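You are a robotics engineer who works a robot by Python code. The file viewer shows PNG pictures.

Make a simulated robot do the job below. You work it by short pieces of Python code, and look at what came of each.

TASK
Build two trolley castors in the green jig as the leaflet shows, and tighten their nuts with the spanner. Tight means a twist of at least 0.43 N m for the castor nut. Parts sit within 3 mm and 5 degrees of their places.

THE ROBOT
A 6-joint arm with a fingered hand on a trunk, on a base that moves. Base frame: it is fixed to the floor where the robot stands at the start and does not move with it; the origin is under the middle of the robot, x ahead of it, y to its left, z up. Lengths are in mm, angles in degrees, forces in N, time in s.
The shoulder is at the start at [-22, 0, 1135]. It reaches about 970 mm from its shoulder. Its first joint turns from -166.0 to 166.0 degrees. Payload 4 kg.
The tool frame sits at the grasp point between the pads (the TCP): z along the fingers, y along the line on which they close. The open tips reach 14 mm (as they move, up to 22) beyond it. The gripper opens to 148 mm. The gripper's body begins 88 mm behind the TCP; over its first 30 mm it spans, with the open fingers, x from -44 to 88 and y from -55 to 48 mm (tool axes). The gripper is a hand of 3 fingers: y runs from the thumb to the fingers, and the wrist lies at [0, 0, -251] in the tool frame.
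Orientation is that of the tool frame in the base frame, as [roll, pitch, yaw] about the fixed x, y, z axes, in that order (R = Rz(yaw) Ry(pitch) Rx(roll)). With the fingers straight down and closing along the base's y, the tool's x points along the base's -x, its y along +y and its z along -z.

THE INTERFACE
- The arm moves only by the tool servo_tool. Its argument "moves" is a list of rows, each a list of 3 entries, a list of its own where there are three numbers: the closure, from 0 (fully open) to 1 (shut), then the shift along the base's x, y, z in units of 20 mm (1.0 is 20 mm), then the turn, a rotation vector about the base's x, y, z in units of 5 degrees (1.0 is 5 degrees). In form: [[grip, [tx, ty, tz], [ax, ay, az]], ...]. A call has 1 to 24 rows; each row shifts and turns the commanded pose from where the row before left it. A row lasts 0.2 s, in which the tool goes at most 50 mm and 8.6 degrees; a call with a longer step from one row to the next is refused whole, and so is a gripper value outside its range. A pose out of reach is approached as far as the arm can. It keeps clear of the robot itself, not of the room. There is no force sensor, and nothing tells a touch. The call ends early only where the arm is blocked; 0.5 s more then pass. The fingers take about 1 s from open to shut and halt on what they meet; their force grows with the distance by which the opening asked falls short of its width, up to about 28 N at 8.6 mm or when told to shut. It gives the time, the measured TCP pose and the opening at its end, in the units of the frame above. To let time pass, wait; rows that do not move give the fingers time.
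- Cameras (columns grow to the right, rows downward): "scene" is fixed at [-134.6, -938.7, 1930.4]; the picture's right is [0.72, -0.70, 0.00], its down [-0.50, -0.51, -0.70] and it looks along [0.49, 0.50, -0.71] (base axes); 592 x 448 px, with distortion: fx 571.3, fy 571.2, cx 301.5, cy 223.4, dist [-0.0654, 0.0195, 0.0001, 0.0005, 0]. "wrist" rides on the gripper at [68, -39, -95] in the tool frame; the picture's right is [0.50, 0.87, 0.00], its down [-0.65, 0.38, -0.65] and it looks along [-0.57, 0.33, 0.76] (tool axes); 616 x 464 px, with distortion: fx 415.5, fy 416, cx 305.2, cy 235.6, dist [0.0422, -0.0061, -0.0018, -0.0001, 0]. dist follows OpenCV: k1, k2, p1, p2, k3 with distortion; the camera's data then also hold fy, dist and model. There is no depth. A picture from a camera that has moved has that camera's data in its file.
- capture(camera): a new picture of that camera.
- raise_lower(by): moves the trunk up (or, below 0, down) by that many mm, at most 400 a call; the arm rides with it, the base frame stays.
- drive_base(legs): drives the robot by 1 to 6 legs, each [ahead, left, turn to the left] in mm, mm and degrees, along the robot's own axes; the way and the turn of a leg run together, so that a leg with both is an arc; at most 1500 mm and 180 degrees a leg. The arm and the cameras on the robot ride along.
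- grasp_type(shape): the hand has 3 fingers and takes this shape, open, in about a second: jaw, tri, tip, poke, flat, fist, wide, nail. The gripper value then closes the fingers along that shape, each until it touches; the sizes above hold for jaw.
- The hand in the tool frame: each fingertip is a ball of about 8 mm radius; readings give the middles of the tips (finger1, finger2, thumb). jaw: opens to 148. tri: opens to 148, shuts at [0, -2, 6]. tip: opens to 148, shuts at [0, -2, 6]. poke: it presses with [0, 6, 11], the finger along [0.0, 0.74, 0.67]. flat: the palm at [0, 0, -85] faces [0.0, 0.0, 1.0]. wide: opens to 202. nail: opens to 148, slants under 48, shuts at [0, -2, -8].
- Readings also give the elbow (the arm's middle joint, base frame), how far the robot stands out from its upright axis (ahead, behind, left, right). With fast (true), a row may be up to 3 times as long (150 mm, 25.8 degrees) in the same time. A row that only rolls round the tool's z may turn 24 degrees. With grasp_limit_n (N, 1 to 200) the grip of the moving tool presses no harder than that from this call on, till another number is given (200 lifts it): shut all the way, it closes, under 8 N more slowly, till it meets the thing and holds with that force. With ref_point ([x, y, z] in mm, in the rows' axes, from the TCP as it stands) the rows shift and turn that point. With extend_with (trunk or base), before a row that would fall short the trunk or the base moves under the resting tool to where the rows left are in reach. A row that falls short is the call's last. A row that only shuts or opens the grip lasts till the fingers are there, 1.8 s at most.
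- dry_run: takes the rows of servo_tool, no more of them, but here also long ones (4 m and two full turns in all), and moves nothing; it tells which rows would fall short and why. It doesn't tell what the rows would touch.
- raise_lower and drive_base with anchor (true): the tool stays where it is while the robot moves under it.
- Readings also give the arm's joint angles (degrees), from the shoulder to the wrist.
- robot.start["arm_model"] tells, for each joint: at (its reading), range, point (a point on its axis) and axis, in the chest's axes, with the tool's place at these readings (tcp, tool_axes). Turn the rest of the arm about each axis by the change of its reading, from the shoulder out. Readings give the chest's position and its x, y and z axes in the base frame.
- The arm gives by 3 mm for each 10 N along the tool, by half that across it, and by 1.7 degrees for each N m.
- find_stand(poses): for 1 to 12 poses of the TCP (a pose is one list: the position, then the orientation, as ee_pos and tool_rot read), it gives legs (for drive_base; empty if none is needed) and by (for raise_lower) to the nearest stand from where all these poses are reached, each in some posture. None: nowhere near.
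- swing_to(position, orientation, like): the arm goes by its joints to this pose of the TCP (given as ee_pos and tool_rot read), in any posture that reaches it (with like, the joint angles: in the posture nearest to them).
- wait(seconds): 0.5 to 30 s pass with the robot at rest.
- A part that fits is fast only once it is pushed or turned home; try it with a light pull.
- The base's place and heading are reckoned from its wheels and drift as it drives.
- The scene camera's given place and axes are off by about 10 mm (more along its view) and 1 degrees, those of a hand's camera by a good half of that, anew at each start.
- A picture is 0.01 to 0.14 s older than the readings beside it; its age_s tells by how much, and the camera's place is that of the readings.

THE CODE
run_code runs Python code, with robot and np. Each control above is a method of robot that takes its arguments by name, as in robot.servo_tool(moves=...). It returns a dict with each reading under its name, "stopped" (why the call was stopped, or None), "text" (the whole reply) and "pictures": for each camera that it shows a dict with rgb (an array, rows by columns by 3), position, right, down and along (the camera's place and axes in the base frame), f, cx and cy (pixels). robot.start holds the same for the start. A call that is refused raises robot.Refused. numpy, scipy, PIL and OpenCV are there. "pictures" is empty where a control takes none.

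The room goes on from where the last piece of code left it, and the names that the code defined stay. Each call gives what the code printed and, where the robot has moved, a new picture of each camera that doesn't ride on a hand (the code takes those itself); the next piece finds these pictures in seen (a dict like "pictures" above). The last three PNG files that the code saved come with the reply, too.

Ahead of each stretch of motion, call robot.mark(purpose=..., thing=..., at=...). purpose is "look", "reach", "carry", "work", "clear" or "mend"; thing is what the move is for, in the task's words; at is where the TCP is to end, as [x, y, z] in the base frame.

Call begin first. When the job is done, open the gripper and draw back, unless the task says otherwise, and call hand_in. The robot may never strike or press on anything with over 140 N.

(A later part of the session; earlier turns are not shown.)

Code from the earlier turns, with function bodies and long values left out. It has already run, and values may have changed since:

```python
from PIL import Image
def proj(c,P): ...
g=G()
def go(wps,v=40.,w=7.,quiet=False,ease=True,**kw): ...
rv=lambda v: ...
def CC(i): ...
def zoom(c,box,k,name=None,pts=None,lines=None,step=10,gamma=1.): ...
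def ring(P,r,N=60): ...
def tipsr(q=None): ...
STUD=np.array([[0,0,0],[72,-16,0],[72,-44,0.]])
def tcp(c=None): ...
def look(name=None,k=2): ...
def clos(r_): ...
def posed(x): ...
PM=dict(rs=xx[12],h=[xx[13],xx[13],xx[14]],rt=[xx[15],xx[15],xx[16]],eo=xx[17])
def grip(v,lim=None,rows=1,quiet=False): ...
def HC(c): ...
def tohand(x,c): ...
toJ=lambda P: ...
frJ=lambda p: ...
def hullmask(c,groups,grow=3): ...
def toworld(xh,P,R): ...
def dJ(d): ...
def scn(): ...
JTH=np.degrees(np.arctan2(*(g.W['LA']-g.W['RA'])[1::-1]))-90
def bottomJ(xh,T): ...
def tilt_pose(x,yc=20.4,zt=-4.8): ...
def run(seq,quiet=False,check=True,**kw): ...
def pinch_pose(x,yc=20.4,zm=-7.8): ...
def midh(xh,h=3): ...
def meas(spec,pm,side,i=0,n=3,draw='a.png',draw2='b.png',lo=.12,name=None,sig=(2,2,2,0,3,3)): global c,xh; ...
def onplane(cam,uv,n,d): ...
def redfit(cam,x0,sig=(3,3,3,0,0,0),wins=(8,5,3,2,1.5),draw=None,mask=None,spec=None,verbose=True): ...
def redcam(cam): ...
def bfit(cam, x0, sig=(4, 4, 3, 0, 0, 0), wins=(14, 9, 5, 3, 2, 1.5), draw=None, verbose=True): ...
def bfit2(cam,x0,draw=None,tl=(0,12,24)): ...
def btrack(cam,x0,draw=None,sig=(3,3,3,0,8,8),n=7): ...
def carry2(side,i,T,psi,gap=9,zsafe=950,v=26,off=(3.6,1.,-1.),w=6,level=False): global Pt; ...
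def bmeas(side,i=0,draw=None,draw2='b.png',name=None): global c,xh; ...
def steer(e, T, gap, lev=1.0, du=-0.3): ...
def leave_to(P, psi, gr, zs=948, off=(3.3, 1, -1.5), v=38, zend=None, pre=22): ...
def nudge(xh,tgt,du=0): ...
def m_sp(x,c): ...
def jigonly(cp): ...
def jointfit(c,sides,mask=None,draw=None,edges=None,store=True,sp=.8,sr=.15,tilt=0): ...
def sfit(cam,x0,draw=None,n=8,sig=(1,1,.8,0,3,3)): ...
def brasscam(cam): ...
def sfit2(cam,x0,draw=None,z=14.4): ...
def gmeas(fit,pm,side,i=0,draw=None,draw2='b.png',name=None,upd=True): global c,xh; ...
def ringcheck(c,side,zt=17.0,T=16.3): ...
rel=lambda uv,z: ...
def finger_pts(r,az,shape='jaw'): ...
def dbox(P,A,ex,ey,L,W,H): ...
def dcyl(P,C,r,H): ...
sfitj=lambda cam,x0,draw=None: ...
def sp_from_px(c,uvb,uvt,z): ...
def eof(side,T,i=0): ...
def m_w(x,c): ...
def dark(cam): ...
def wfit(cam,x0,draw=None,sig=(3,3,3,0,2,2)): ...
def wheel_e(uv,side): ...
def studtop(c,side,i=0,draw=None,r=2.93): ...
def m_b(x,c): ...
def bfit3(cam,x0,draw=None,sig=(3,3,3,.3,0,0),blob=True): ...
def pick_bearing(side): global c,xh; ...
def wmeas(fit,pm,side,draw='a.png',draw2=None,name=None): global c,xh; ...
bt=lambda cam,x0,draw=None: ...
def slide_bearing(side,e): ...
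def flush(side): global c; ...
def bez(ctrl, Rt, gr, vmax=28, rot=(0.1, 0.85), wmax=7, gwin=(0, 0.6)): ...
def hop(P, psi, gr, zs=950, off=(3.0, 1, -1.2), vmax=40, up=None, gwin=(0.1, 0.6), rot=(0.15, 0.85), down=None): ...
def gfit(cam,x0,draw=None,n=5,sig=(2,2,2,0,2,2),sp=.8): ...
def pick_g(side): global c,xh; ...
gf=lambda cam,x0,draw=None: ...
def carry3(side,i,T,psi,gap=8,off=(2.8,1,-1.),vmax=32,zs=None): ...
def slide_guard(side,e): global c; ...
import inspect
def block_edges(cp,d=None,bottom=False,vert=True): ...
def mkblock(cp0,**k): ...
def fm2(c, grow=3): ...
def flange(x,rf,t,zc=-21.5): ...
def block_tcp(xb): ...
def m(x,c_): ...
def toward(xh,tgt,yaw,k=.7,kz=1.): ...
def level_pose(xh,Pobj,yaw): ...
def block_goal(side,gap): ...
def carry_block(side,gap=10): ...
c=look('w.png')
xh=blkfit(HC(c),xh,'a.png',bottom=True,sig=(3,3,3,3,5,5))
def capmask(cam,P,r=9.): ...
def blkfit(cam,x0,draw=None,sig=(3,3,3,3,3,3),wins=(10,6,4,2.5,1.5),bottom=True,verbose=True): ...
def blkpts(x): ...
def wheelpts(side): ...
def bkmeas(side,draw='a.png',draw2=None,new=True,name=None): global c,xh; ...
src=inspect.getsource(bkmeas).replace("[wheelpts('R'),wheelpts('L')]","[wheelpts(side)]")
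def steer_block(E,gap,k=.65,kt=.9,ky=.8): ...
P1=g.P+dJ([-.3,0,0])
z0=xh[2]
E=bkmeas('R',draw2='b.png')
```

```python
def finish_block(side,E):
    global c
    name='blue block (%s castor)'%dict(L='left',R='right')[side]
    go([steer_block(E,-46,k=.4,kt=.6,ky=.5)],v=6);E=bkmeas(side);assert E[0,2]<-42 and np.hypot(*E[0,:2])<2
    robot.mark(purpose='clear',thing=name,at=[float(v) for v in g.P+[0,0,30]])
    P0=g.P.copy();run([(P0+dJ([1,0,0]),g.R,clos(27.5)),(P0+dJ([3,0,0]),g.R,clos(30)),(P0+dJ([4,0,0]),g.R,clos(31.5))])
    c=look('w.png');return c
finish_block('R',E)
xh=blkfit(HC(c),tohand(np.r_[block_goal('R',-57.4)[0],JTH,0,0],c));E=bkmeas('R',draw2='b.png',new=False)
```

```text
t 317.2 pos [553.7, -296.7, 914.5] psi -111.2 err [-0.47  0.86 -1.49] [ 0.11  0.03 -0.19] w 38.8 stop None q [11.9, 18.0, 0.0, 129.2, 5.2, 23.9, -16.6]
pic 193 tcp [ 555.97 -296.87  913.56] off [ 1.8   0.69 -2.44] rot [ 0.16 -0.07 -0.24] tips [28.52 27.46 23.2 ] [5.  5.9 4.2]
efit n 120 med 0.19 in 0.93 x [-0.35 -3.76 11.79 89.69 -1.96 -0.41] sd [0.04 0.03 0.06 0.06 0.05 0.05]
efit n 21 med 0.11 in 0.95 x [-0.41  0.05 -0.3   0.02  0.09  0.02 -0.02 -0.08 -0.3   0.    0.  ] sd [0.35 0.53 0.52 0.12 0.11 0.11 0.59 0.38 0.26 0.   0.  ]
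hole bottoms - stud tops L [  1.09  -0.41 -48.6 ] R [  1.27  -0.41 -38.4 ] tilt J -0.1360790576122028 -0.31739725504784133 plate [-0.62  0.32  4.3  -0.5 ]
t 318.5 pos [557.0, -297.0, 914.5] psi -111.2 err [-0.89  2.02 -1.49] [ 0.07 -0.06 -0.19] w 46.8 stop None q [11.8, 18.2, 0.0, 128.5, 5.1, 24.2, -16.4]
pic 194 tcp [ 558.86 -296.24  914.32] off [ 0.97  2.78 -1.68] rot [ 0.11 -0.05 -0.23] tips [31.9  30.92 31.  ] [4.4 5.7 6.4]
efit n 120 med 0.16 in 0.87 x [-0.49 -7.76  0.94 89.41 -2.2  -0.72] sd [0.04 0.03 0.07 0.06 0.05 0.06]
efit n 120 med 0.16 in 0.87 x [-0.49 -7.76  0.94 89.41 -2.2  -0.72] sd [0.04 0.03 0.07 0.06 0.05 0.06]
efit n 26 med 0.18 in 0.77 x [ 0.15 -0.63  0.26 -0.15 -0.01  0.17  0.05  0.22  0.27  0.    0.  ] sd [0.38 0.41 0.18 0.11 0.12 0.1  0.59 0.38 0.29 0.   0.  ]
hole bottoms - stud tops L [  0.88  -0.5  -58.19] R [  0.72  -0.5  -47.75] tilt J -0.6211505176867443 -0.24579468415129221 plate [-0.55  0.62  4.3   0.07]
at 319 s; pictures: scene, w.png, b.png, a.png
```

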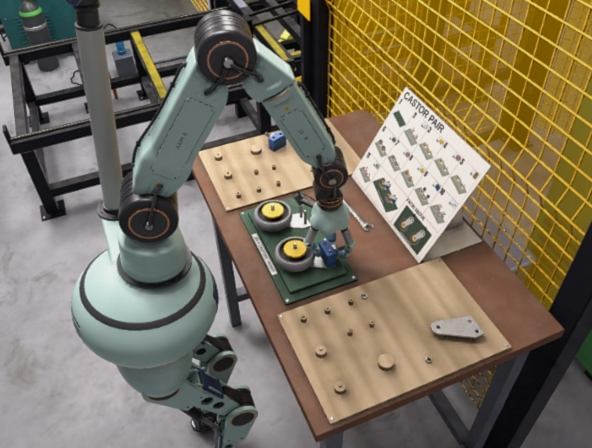

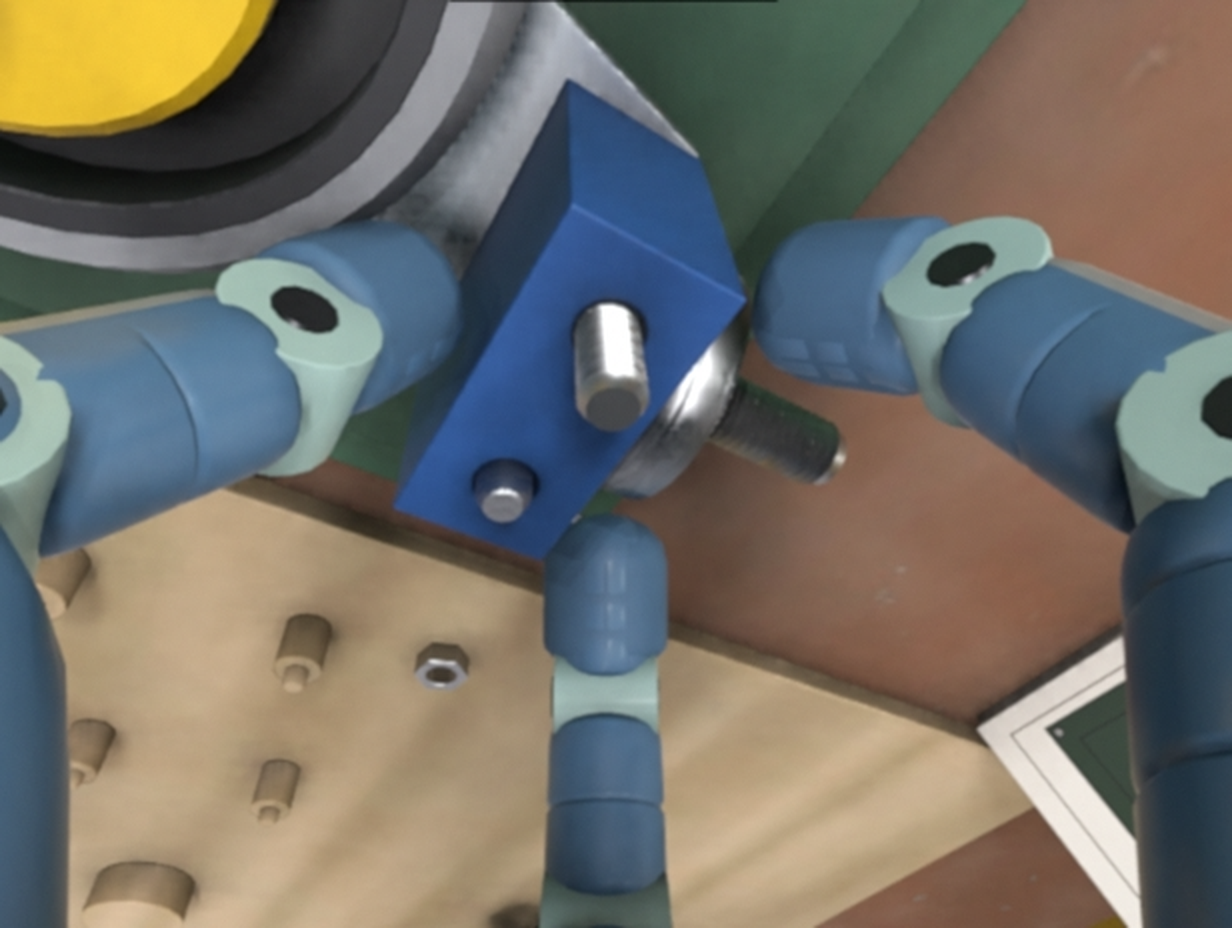

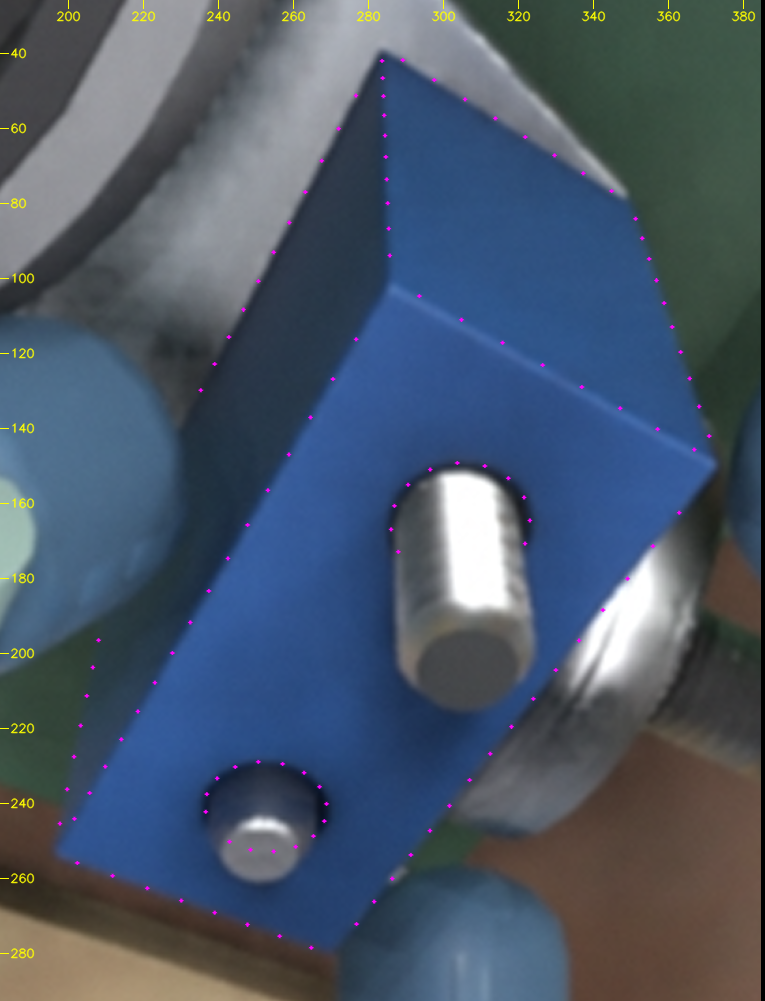

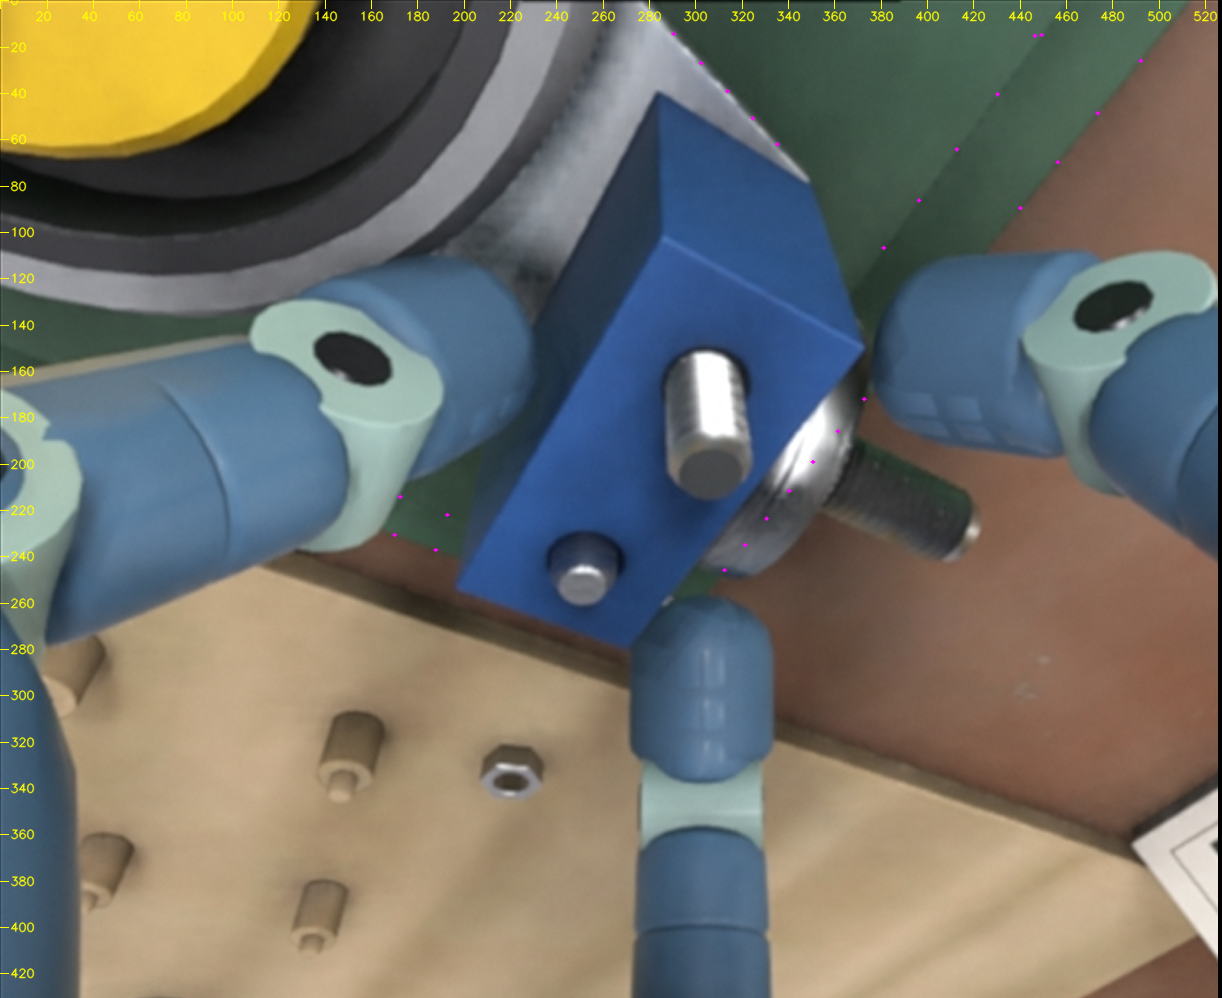

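```python
S=scn();xbL=np.r_[frJ([134,464.5,30.3]),110+JTH,0,0]
def blklines(cam,x):
    P,R=posed(x);C=np.array([[-12,-26,0],[12,-26,0],[12,26,0],[-12,26,0],[-12,-26,0.]])
    L=[C,C-[0,0,43],np.array([[12,0,-21.5],[48,0,-21.5]]),ring([0,14,0],4.5),ring([0,-14,0],4.5)]
    return [proj(cam,P+l@R.T) for l in L]
a=zoom(S,(255,115,345,180),9);b=zoom(S,(255,115,345,180),9,lines=blklines(S,xbL));Image.fromarray(np.hstack([a,b])).save('a.png')
cc=CC(131);zoom(cc,(0,0,616,464),2,'b.png',lines=blklines(cc,xbL),step=50);
```

```text
at 319 s; pictures: a.png, b.png
```

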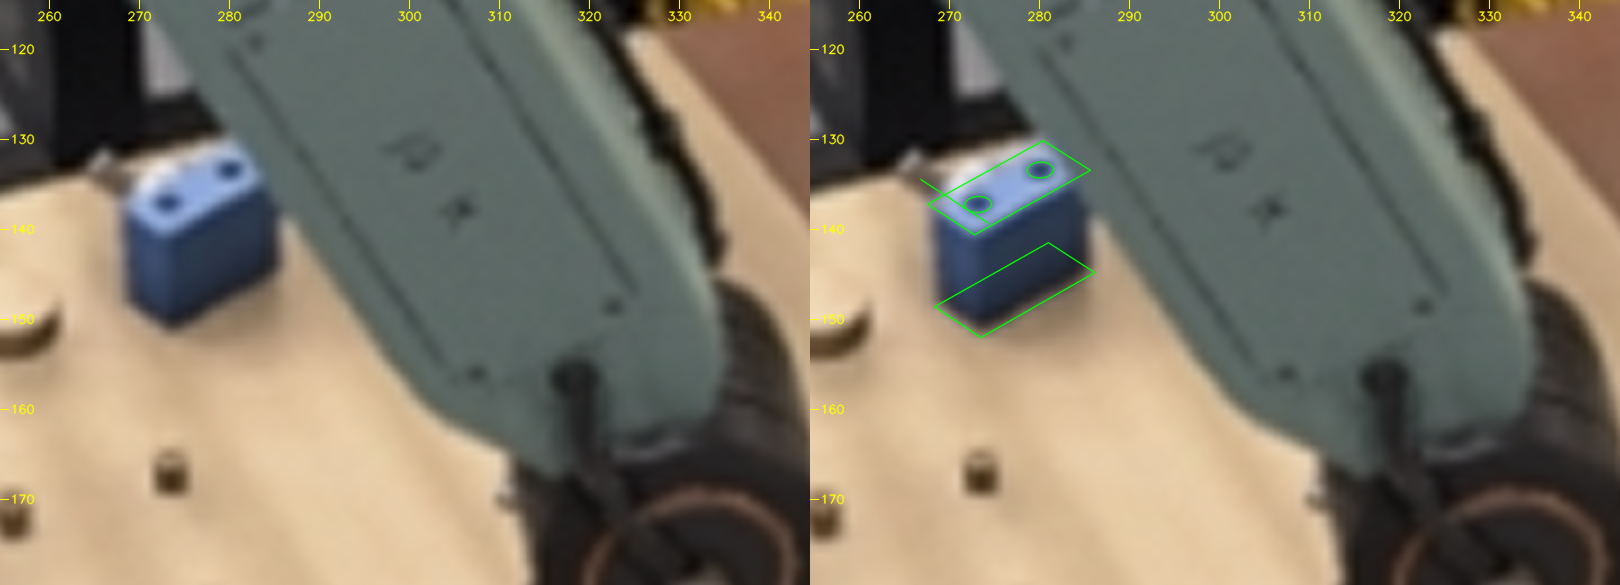

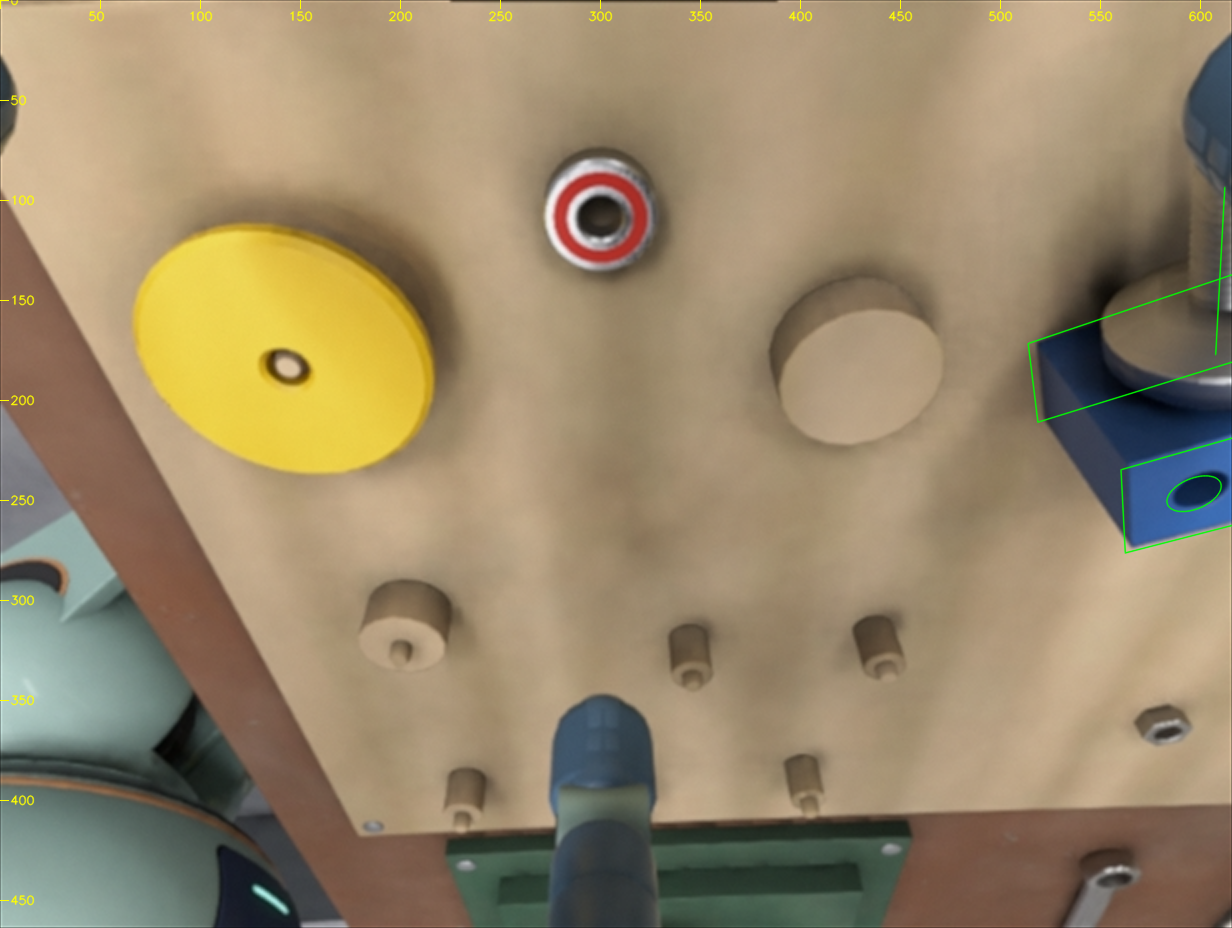

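```python
xbL=np.r_[frJ([135,465,30.3]),109+JTH,0,0];HB=np.array([0,-6.8,12.5]);Pg,ps=block_tcp(xbL);print(Pg,ps)
robot.mark(purpose='reach',thing='blue block (left castor)',at=[float(v) for v in Pg])
seq=hop(Pg+[0,0,36],ps,clos(36),zs=962,up=34,off=(2,0,-2),gwin=(.2,.8))
for p,R_,gr in seq: print(toJ(p+g.off).round(0),end=' ')
q=run(seq,grasp_limit_n=10)
c=look('w.png');xh=blkfit(HC(c),tohand(xbL,c),'a.png');print(toworld(xh,*tcp()))
```

```text
[791.43 150.25 886.47] -2.410547332397485
[ 81. -31.  51.] [ 81. -31.  61.] [ 81. -31.  72.] [ 82. -29.  85.] [ 83. -10.  90.] [86. 14. 92.] [88. 39. 94.] [91. 64. 94.] [94. 90. 95.] [ 96. 115.  95.] [ 99. 141.  96.] [102. 167.  96.] [104. 192.  96.] [107. 218.  96.] [109. 244.  96.] [112. 270.  96.] [115. 296.  96.] [117. 321.  95.] [120. 347.  95.] [123. 372.  94.] [125. 398.  93.] [128. 423.  92.] [130. 445.  90.] [132. 463.  86.] [133. 471.  76.] [133. 471.  65.] [133. 471.  58.] [133. 471.  54.] t 325.1 pos [789.6, 150.6, 921.6] psi -2.9 err [ 0.17  0.35 -2.87] [ 0.    0.1  -0.49] w 55.7 stop None q [-44.8, 44.8, 0.0, 76.7, -6.0, 53.9, -60.2]
pic 195 tcp [791.28 151.15 920.94] off [ 1.85  0.9  -3.53] rot [-0.07  0.26 -0.46] tips [35.66 35.11 36.  ] [5.8 6.8 5.9]
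efit n 132 med 0.17 in 0.86 x [  0.5   -6.49 -22.77  90.83  -0.29  -0.35] sd [0.04 0.03 0.09 0.06 0.06 0.06]
[791.35 144.61 898.18  87.96  -0.38  -0.07]
at 325 s; pictures: scene, w.png, a.png
```

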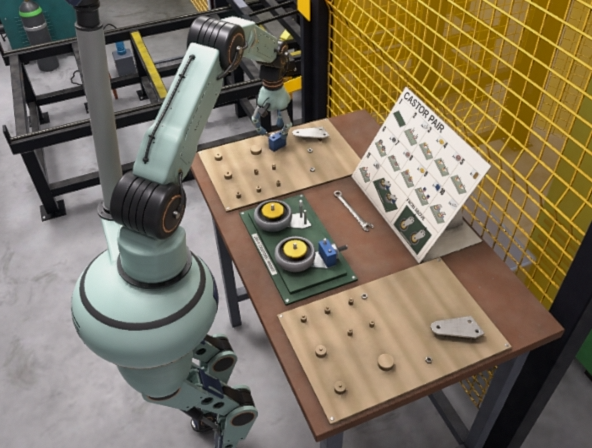

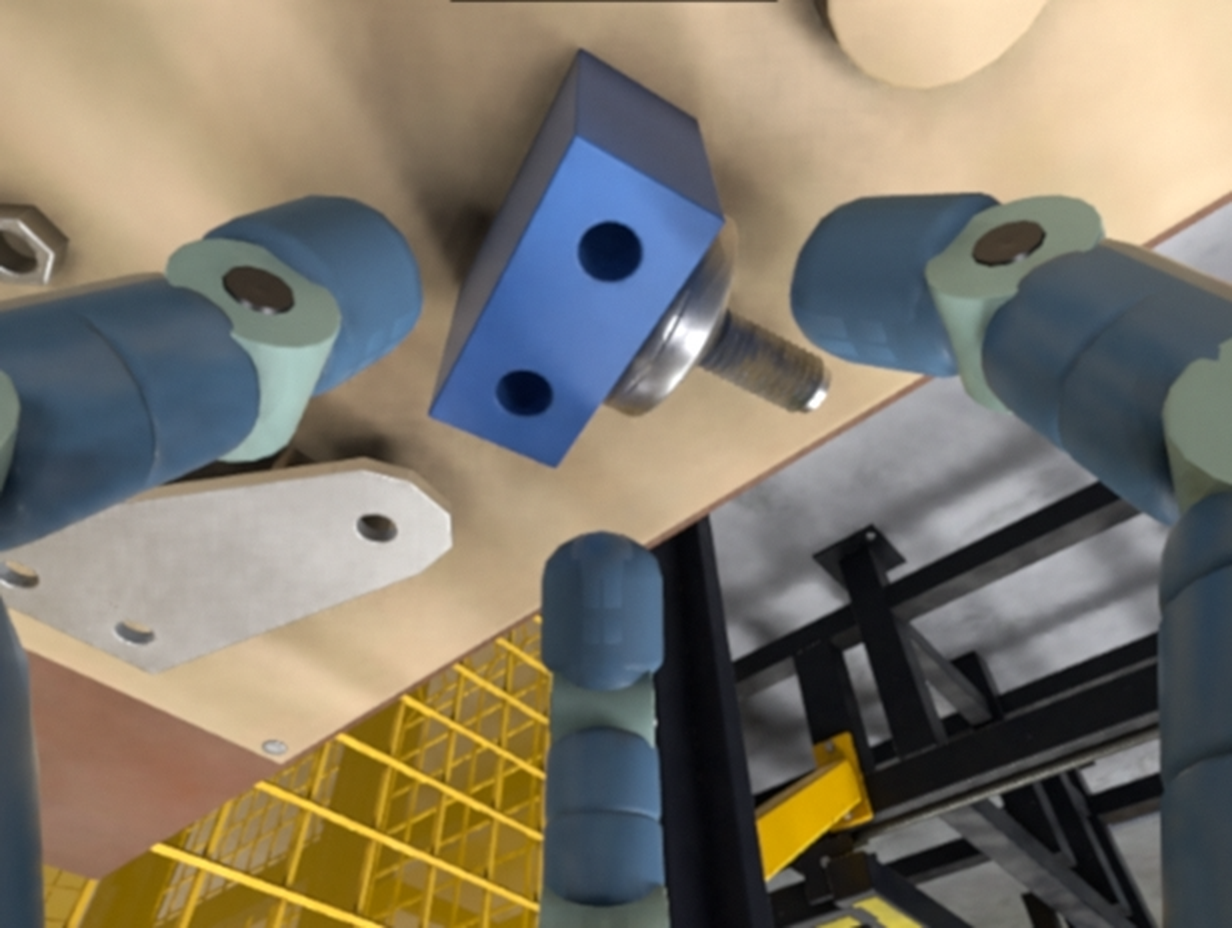

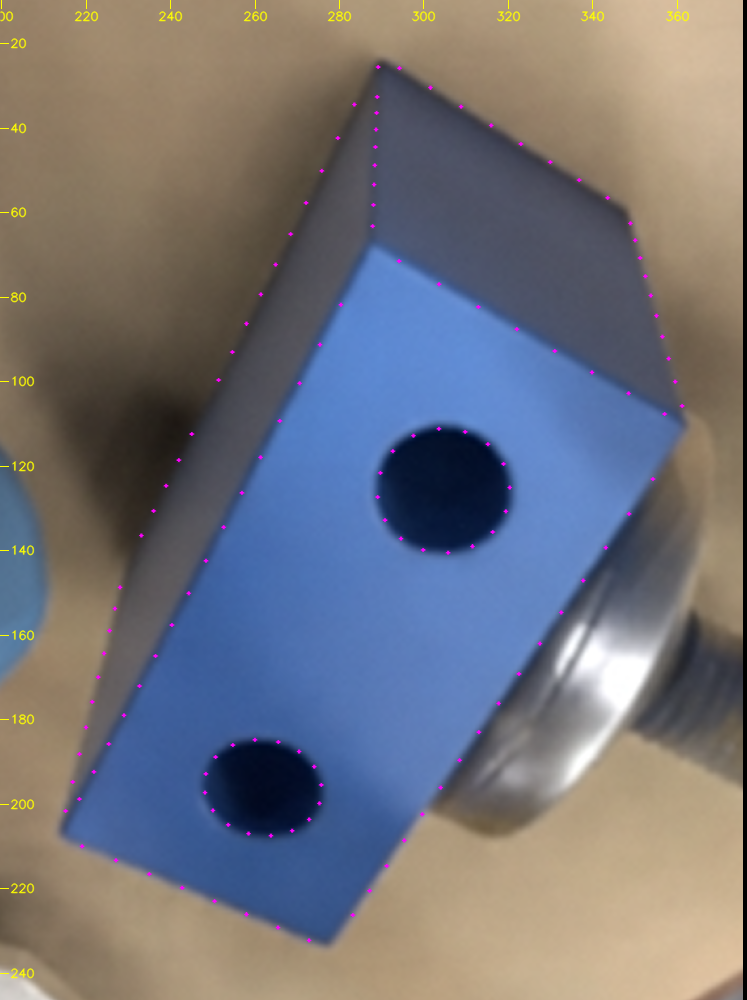

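```python
HB=np.array([0,-5.7,12.5])
Pn,Rn=toward(xh,np.r_[HB[:2],-1],90,k=.6)
go([(Pn+[0,0,10],Rn,clos(35)),(Pn,Rn,clos(35))],v=9)
c=look();xh=blkfit(HC(c),np.r_[HB[:2],-1,90,0,0])
assert abs(xh[0])<2.2 and abs(xh[1]-HB[1])<2.5
Pn,Rn=toward(xh,HB,90,k=.6)
go([(Pn+[0,0,8],Rn,clos(34.5)),(Pn,Rn,clos(34.5))],v=6)
c=look();xh=blkfit(HC(c),np.r_[HB,90,0,0])
assert abs(xh[0])<1.5 and abs(xh[1]-HB[1])<2 and 11<xh[2]<14.5
grip(clos(23),10)
c=look();xh=blkfit(HC(c),xh);assert tipsr()[0][:2].min()>25.5 and abs(xh[4])<5
robot.mark(purpose='carry',thing='blue block (left castor)',at=[float(v) for v in frJ([77,120,100])])
go([(g.P+[0,0,10],g.R,g.grip)],v=5)
c=look('w.png');xh=blkfit(HC(c),xh,'a.png');print(g.last['fingertips'])
```

```text
t 326.5 pos [789.3, 149.9, 899.5] psi -2.0 err [-0.41  0.14 -3.21] [ 0.01  0.2  -0.25] w 54.4 stop None q [-44.6, 46.8, 0.0, 76.8, -6.2, 51.8, -61.2]
pic 196 tcp [792.43 151.37 899.83] off [ 2.72  1.6  -2.88] rot [-0.08  0.27 -0.1 ] tips [35.25 34.55 34.8 ] [5.8 6.8 6.3]
efit n 130 med 0.19 in 0.93 x [ 0.3  -5.53 -0.99 90.25 -0.28 -0.44] sd [0.04 0.03 0.07 0.06 0.06 0.05]
t 327.5 pos [789.3, 151.3, 886.5] psi -2.0 err [-0.6   1.44 -2.72] [ 0.01  0.2  -0.45] w 52.5 stop None q [-44.5, 47.9, 0.0, 76.9, -6.3, 50.6, -61.1]
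pic 197 tcp [790.31 149.98 885.47] off [ 0.41  0.12 -3.75] rot [-0.15  0.36 -0.36] tips [35.1  33.33 34.1 ] [5.9 6.2 6.2]
efit n 133 med 0.19 in 0.90 x [ 0.85 -6.1  11.07 89.91 -0.26 -0.46] sd [0.03 0.03 0.05 0.06 0.05 0.05]
t 328.6 pos [789.4, 151.4, 886.6] psi -2.0 err [-0.5   1.54 -2.62] [ 0.01  0.2  -0.45] w 39.0 stop None q [-44.5, 47.9, 0.0, 77.0, -6.3, 50.5, -61.1]
pic 198 tcp [790.33 150.03 885.51] off [ 0.43  0.17 -3.71] rot [-0.12  0.35 -0.37] tips [28.31 28.62 24.41] [4.8 5.7 4.4]
efit n 122 med 0.18 in 0.89 x [ 0.5  -5.47 11.75 89.86 -1.13 -0.43] sd [0.04 0.03 0.05 0.06 0.06 0.05]
t 329.7 pos [789.2, 150.8, 899.1] psi -2.0 err [-0.7   0.94 -0.12] [ 0.01  0.2  -0.45] w 38.3 stop None q [-44.6, 46.8, 0.0, 77.0, -6.2, 51.6, -61.2]
pic 199 tcp [792.16 150.47 898.62] off [ 2.26  0.61 -0.6 ] rot [-0.08  0.19 -0.3 ] tips [28.36 27.1  24.41] [6.3 5.6 4.4]
efit n 123 med 0.23 in 0.85 x [ 0.39 -5.14 11.4  90.24 -1.71 -0.7 ] sd [0.03 0.03 0.06 0.06 0.06 0.05]
[[25.0, 13.4, 6.3], [-24.2, 12.2, 5.6], [-0.5, -24.4, 4.4]]
at 330 s; pictures: scene, w.png, a.png
```

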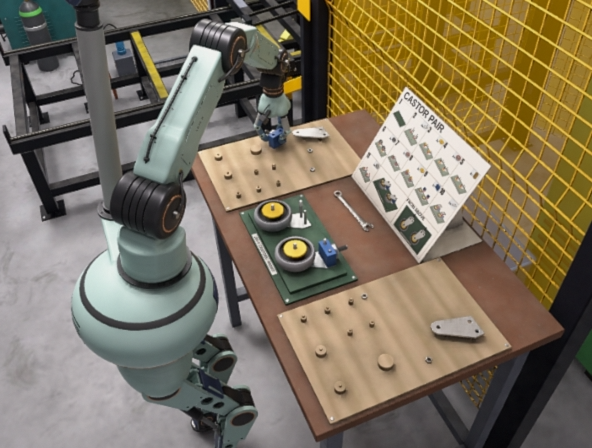

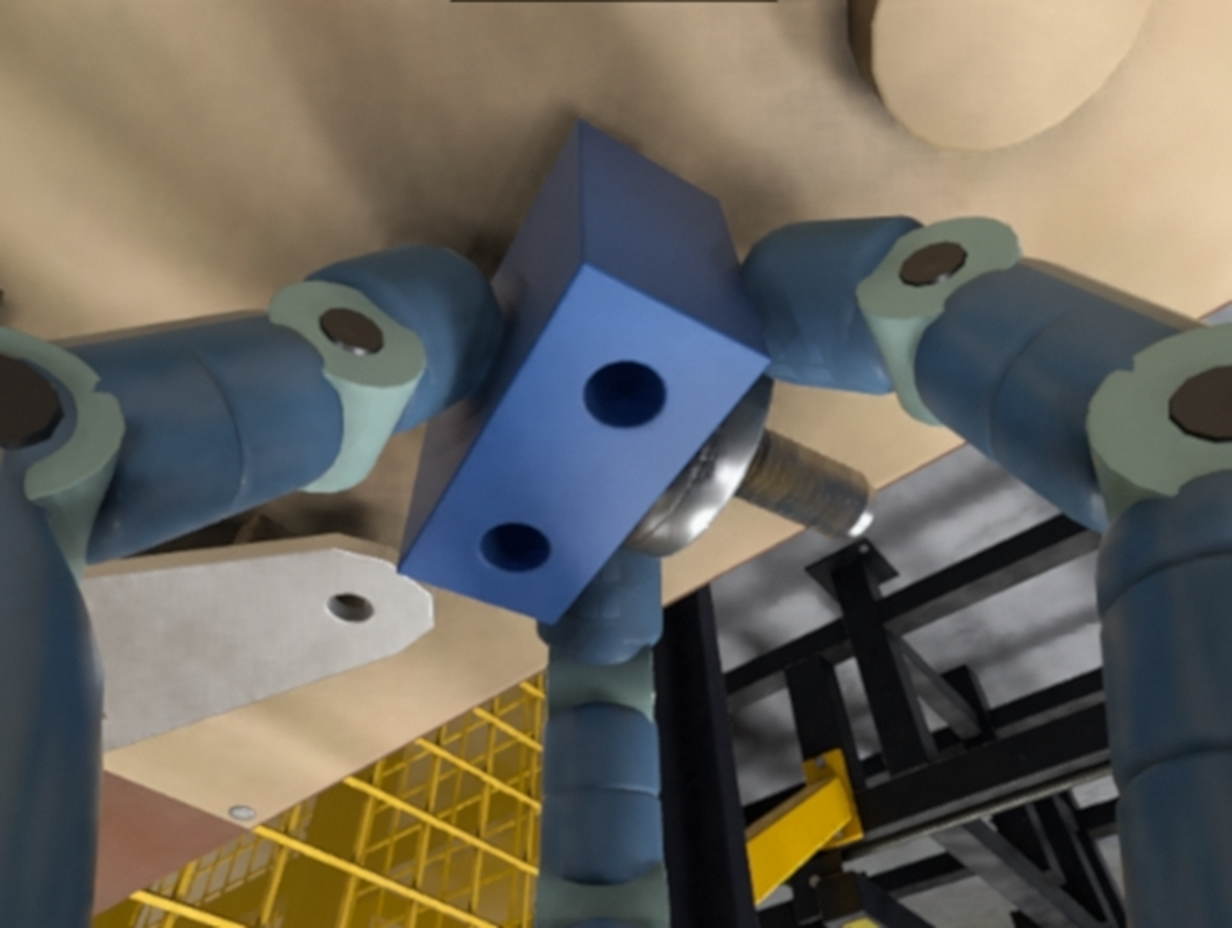

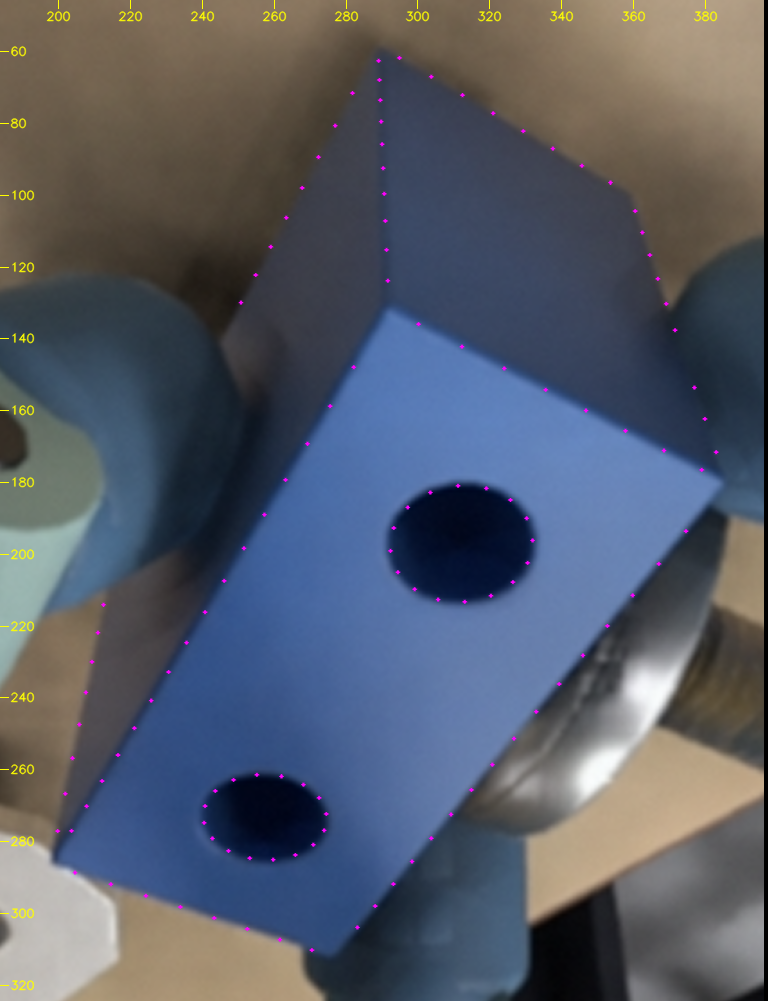

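```python
seq=carry_block('L');run(seq);assert tipsr()[0][:2].min()>25
E=bkmeas('L',draw2='b.png',name='w.png')
```

```text
t 335.6 pos [609.5, -156.1, 974.4] psi -111.4 err [-0.14  0.62  0.73] [ 0.28 -0.1  -0.36] w 38.6 stop None q [-11.3, 10.1, 0.0, 127.0, -1.4, 34.3, 12.5]
pic 200 tcp [ 612.56 -155.71  973.11] off [ 2.92  1.01 -0.56] rot [ 0.29 -0.04 -0.37] tips [27.89 27.35 24.41] [5.1 6.4 4.4]
efit n 122 med 0.18 in 0.97 x [ 0.59 -4.57 11.48 90.35 -1.47 -0.38] sd [0.04 0.03 0.06 0.05 0.06 0.05]
efit n 88 med 0.37 in 0.74 x [-0.89  0.87  1.18  0.06  0.07 -0.    0.58 -0.03 -0.18  0.    0.  ] sd [0.36 0.36 0.35 0.08 0.08 0.05 0.14 0.31 0.21 0.   0.  ]
hole bottoms - stud tops L [-0.43  1.31 12.28] R [-0.47  1.31 22.11] tilt J 0.6376474483402411 -0.08391067832888346 plate [  0.08 149.67   4.3    0.42]
at 336 s; pictures: scene, w.png, b.png, a.png
```

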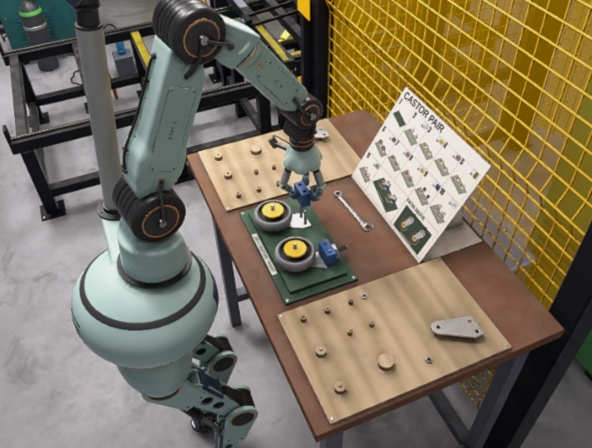

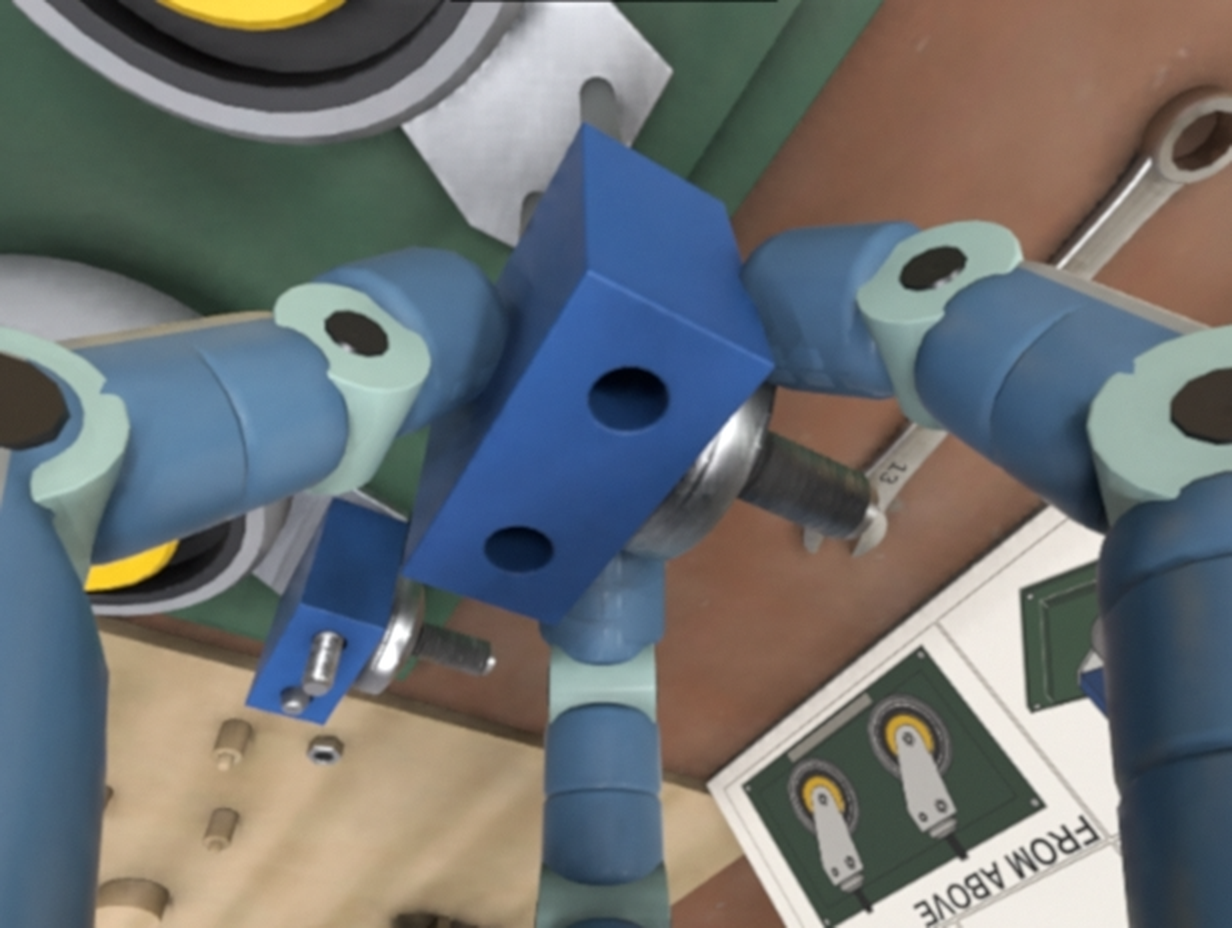

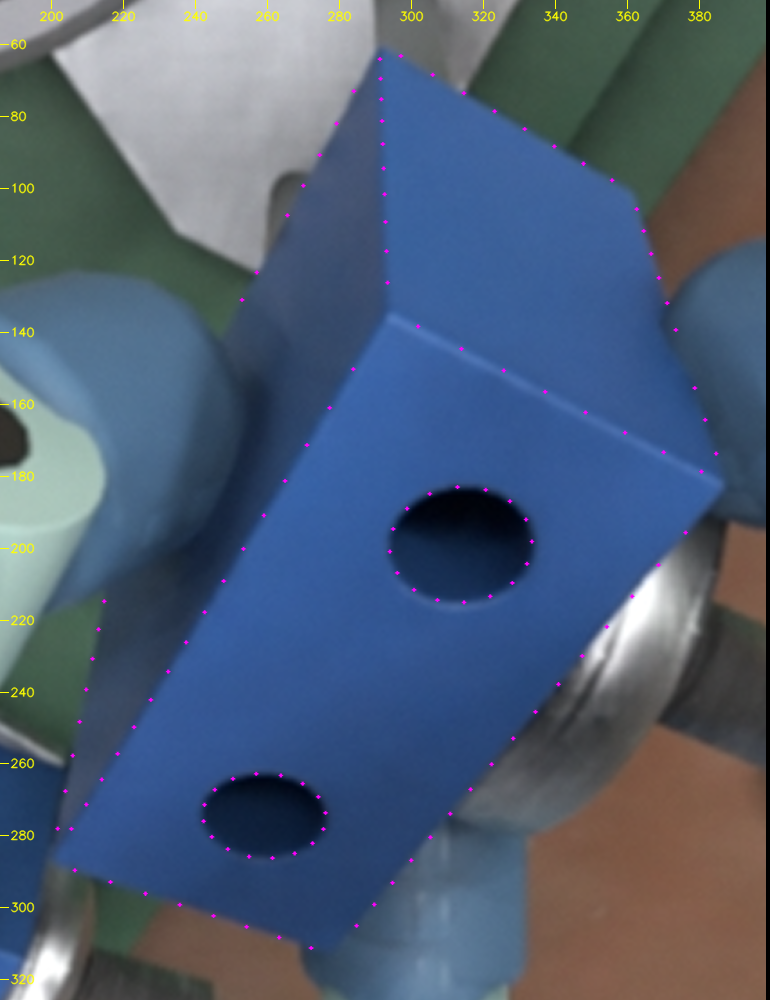

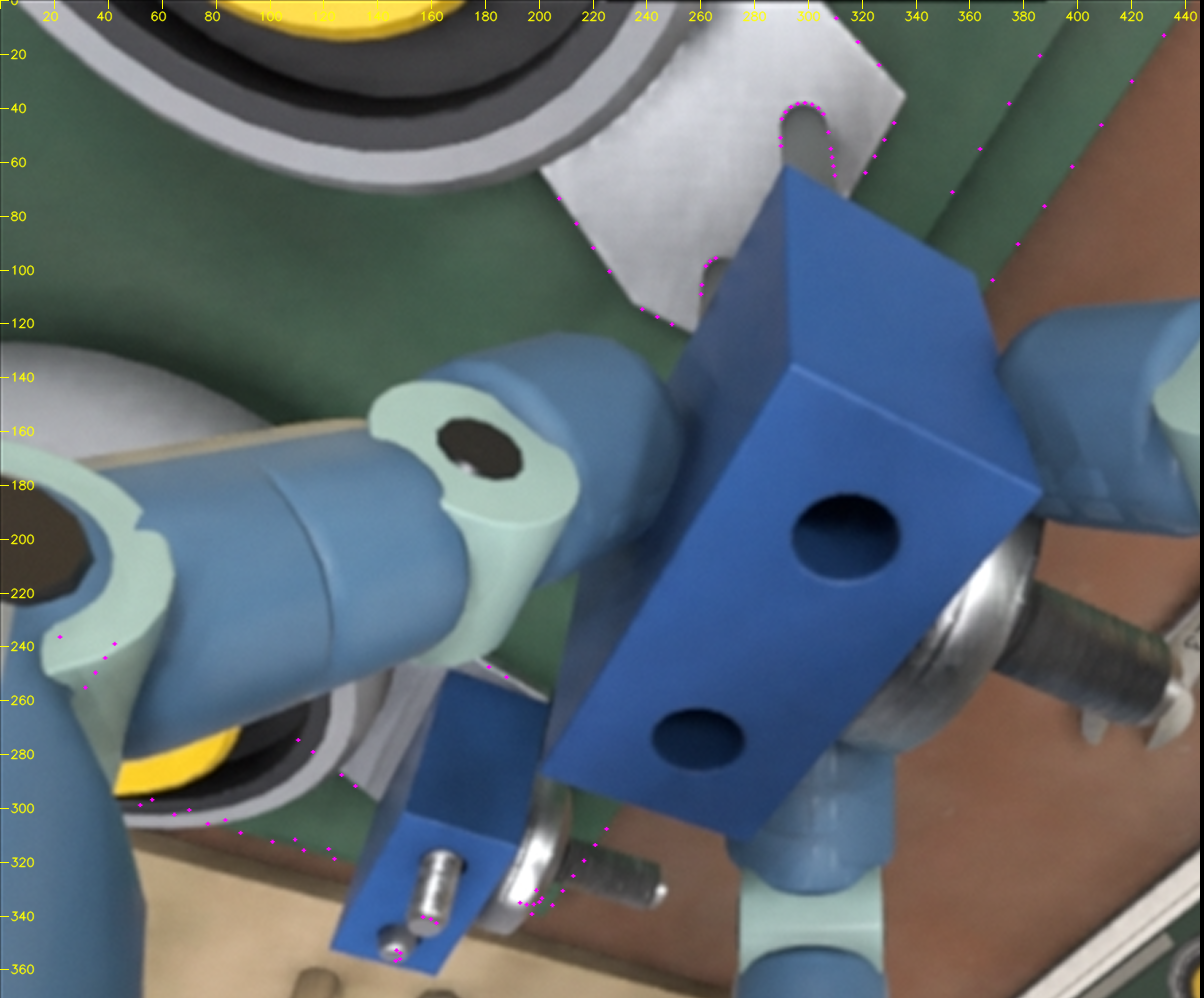

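```python
LOW=np.zeros((464,616),bool);LOW[215:]=True
def bkmeas(side,draw='a.png',draw2=None,new=True,name=None):
    global c,xh
    if new: c=look(name)
    xh=blkfit(HC(c),xh,draw2);mk=hullmask(HC(c),[blkpts(xh)])|hullmask(c,[wheelpts(side)],1)|LOW
    x=jointfit(c,[side],mask=mk,draw=draw);c=CC(c['id']);xp=np.array(g.plates[side],float);xp[[0,1,3]]+=x[6:9];g.xp=xp
    Po,Ro=posed(xp);xw=toworld(xh,*tcp());P_,R_=posed(xw);E=[]
    for i,s in((1,14),(2,-14)): E.append(toJ(P_+R_@[0,s,-43])-(Po+Ro@(STUD[i]+[0,0,PM['h'][i]])))
    print('hole bottoms - stud tops L',E[0],'R',E[1],'tilt J',dJ([1,0,0])[:2]@xw[4:],dJ([0,1,0])[:2]@xw[4:],'plate',xp[:4]);g.xw=xw;return np.array(E)
E=bkmeas('L',new=False)
go([steer_block(E,3,k=.6,kt=.7)],v=4,ease=False);E=bkmeas('L')
```

```text
efit n 122 med 0.18 in 0.97 x [ 0.59 -4.57 11.48 90.35 -1.47 -0.38] sd [0.04 0.03 0.06 0.05 0.06 0.05]
efit n 45 med 0.23 in 0.82 x [-0.92  0.92  1.48 -0.01  0.11 -0.04  0.54 -0.29 -0.22  0.    0.  ] sd [0.48 0.56 0.4  0.13 0.11 0.13 0.17 0.51 0.25 0.   0.  ]
hole bottoms - stud tops L [-0.48  1.48 12.64] R [-0.52  1.48 22.5 ] tilt J 0.5622481290938648 -0.07622966974710327 plate [  0.04 149.41   4.3    0.38]
t 336.7 pos [609.4, -154.8, 964.4] psi -111.5 err [-0.35  2.6   0.25] [ 0.24  0.04 -0.52] w 38.6 stop None q [-11.6, 11.6, 0.0, 127.2, -2.4, 32.8, 13.6]
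pic 201 tcp [ 612.75 -155.55  963.34] off [ 3.    1.85 -0.81] rot [ 0.34  0.09 -0.4 ] tips [27.89 27.35 24.41] [5.1 6.4 4.4]
efit n 123 med 0.24 in 0.98 x [ 0.58 -4.56 11.47 90.37 -1.44 -0.38] sd [0.04 0.03 0.06 0.05 0.06 0.06]
efit n 37 med 0.22 in 0.86 x [-1.33  0.74  0.46  0.    0.06  0.01  0.39 -0.11 -0.13  0.    0.  ] sd [0.48 0.59 0.39 0.13 0.12 0.13 0.18 0.52 0.4  0.   0.  ]
hole bottoms - stud tops L [-0.52  0.87  1.74] R [-0.56  0.87 11.85] tilt J 0.06601434138760459 0.07514068683887976 plate [ -0.11 149.59   4.3    0.47]
at 337 s; pictures: scene, a.png
```

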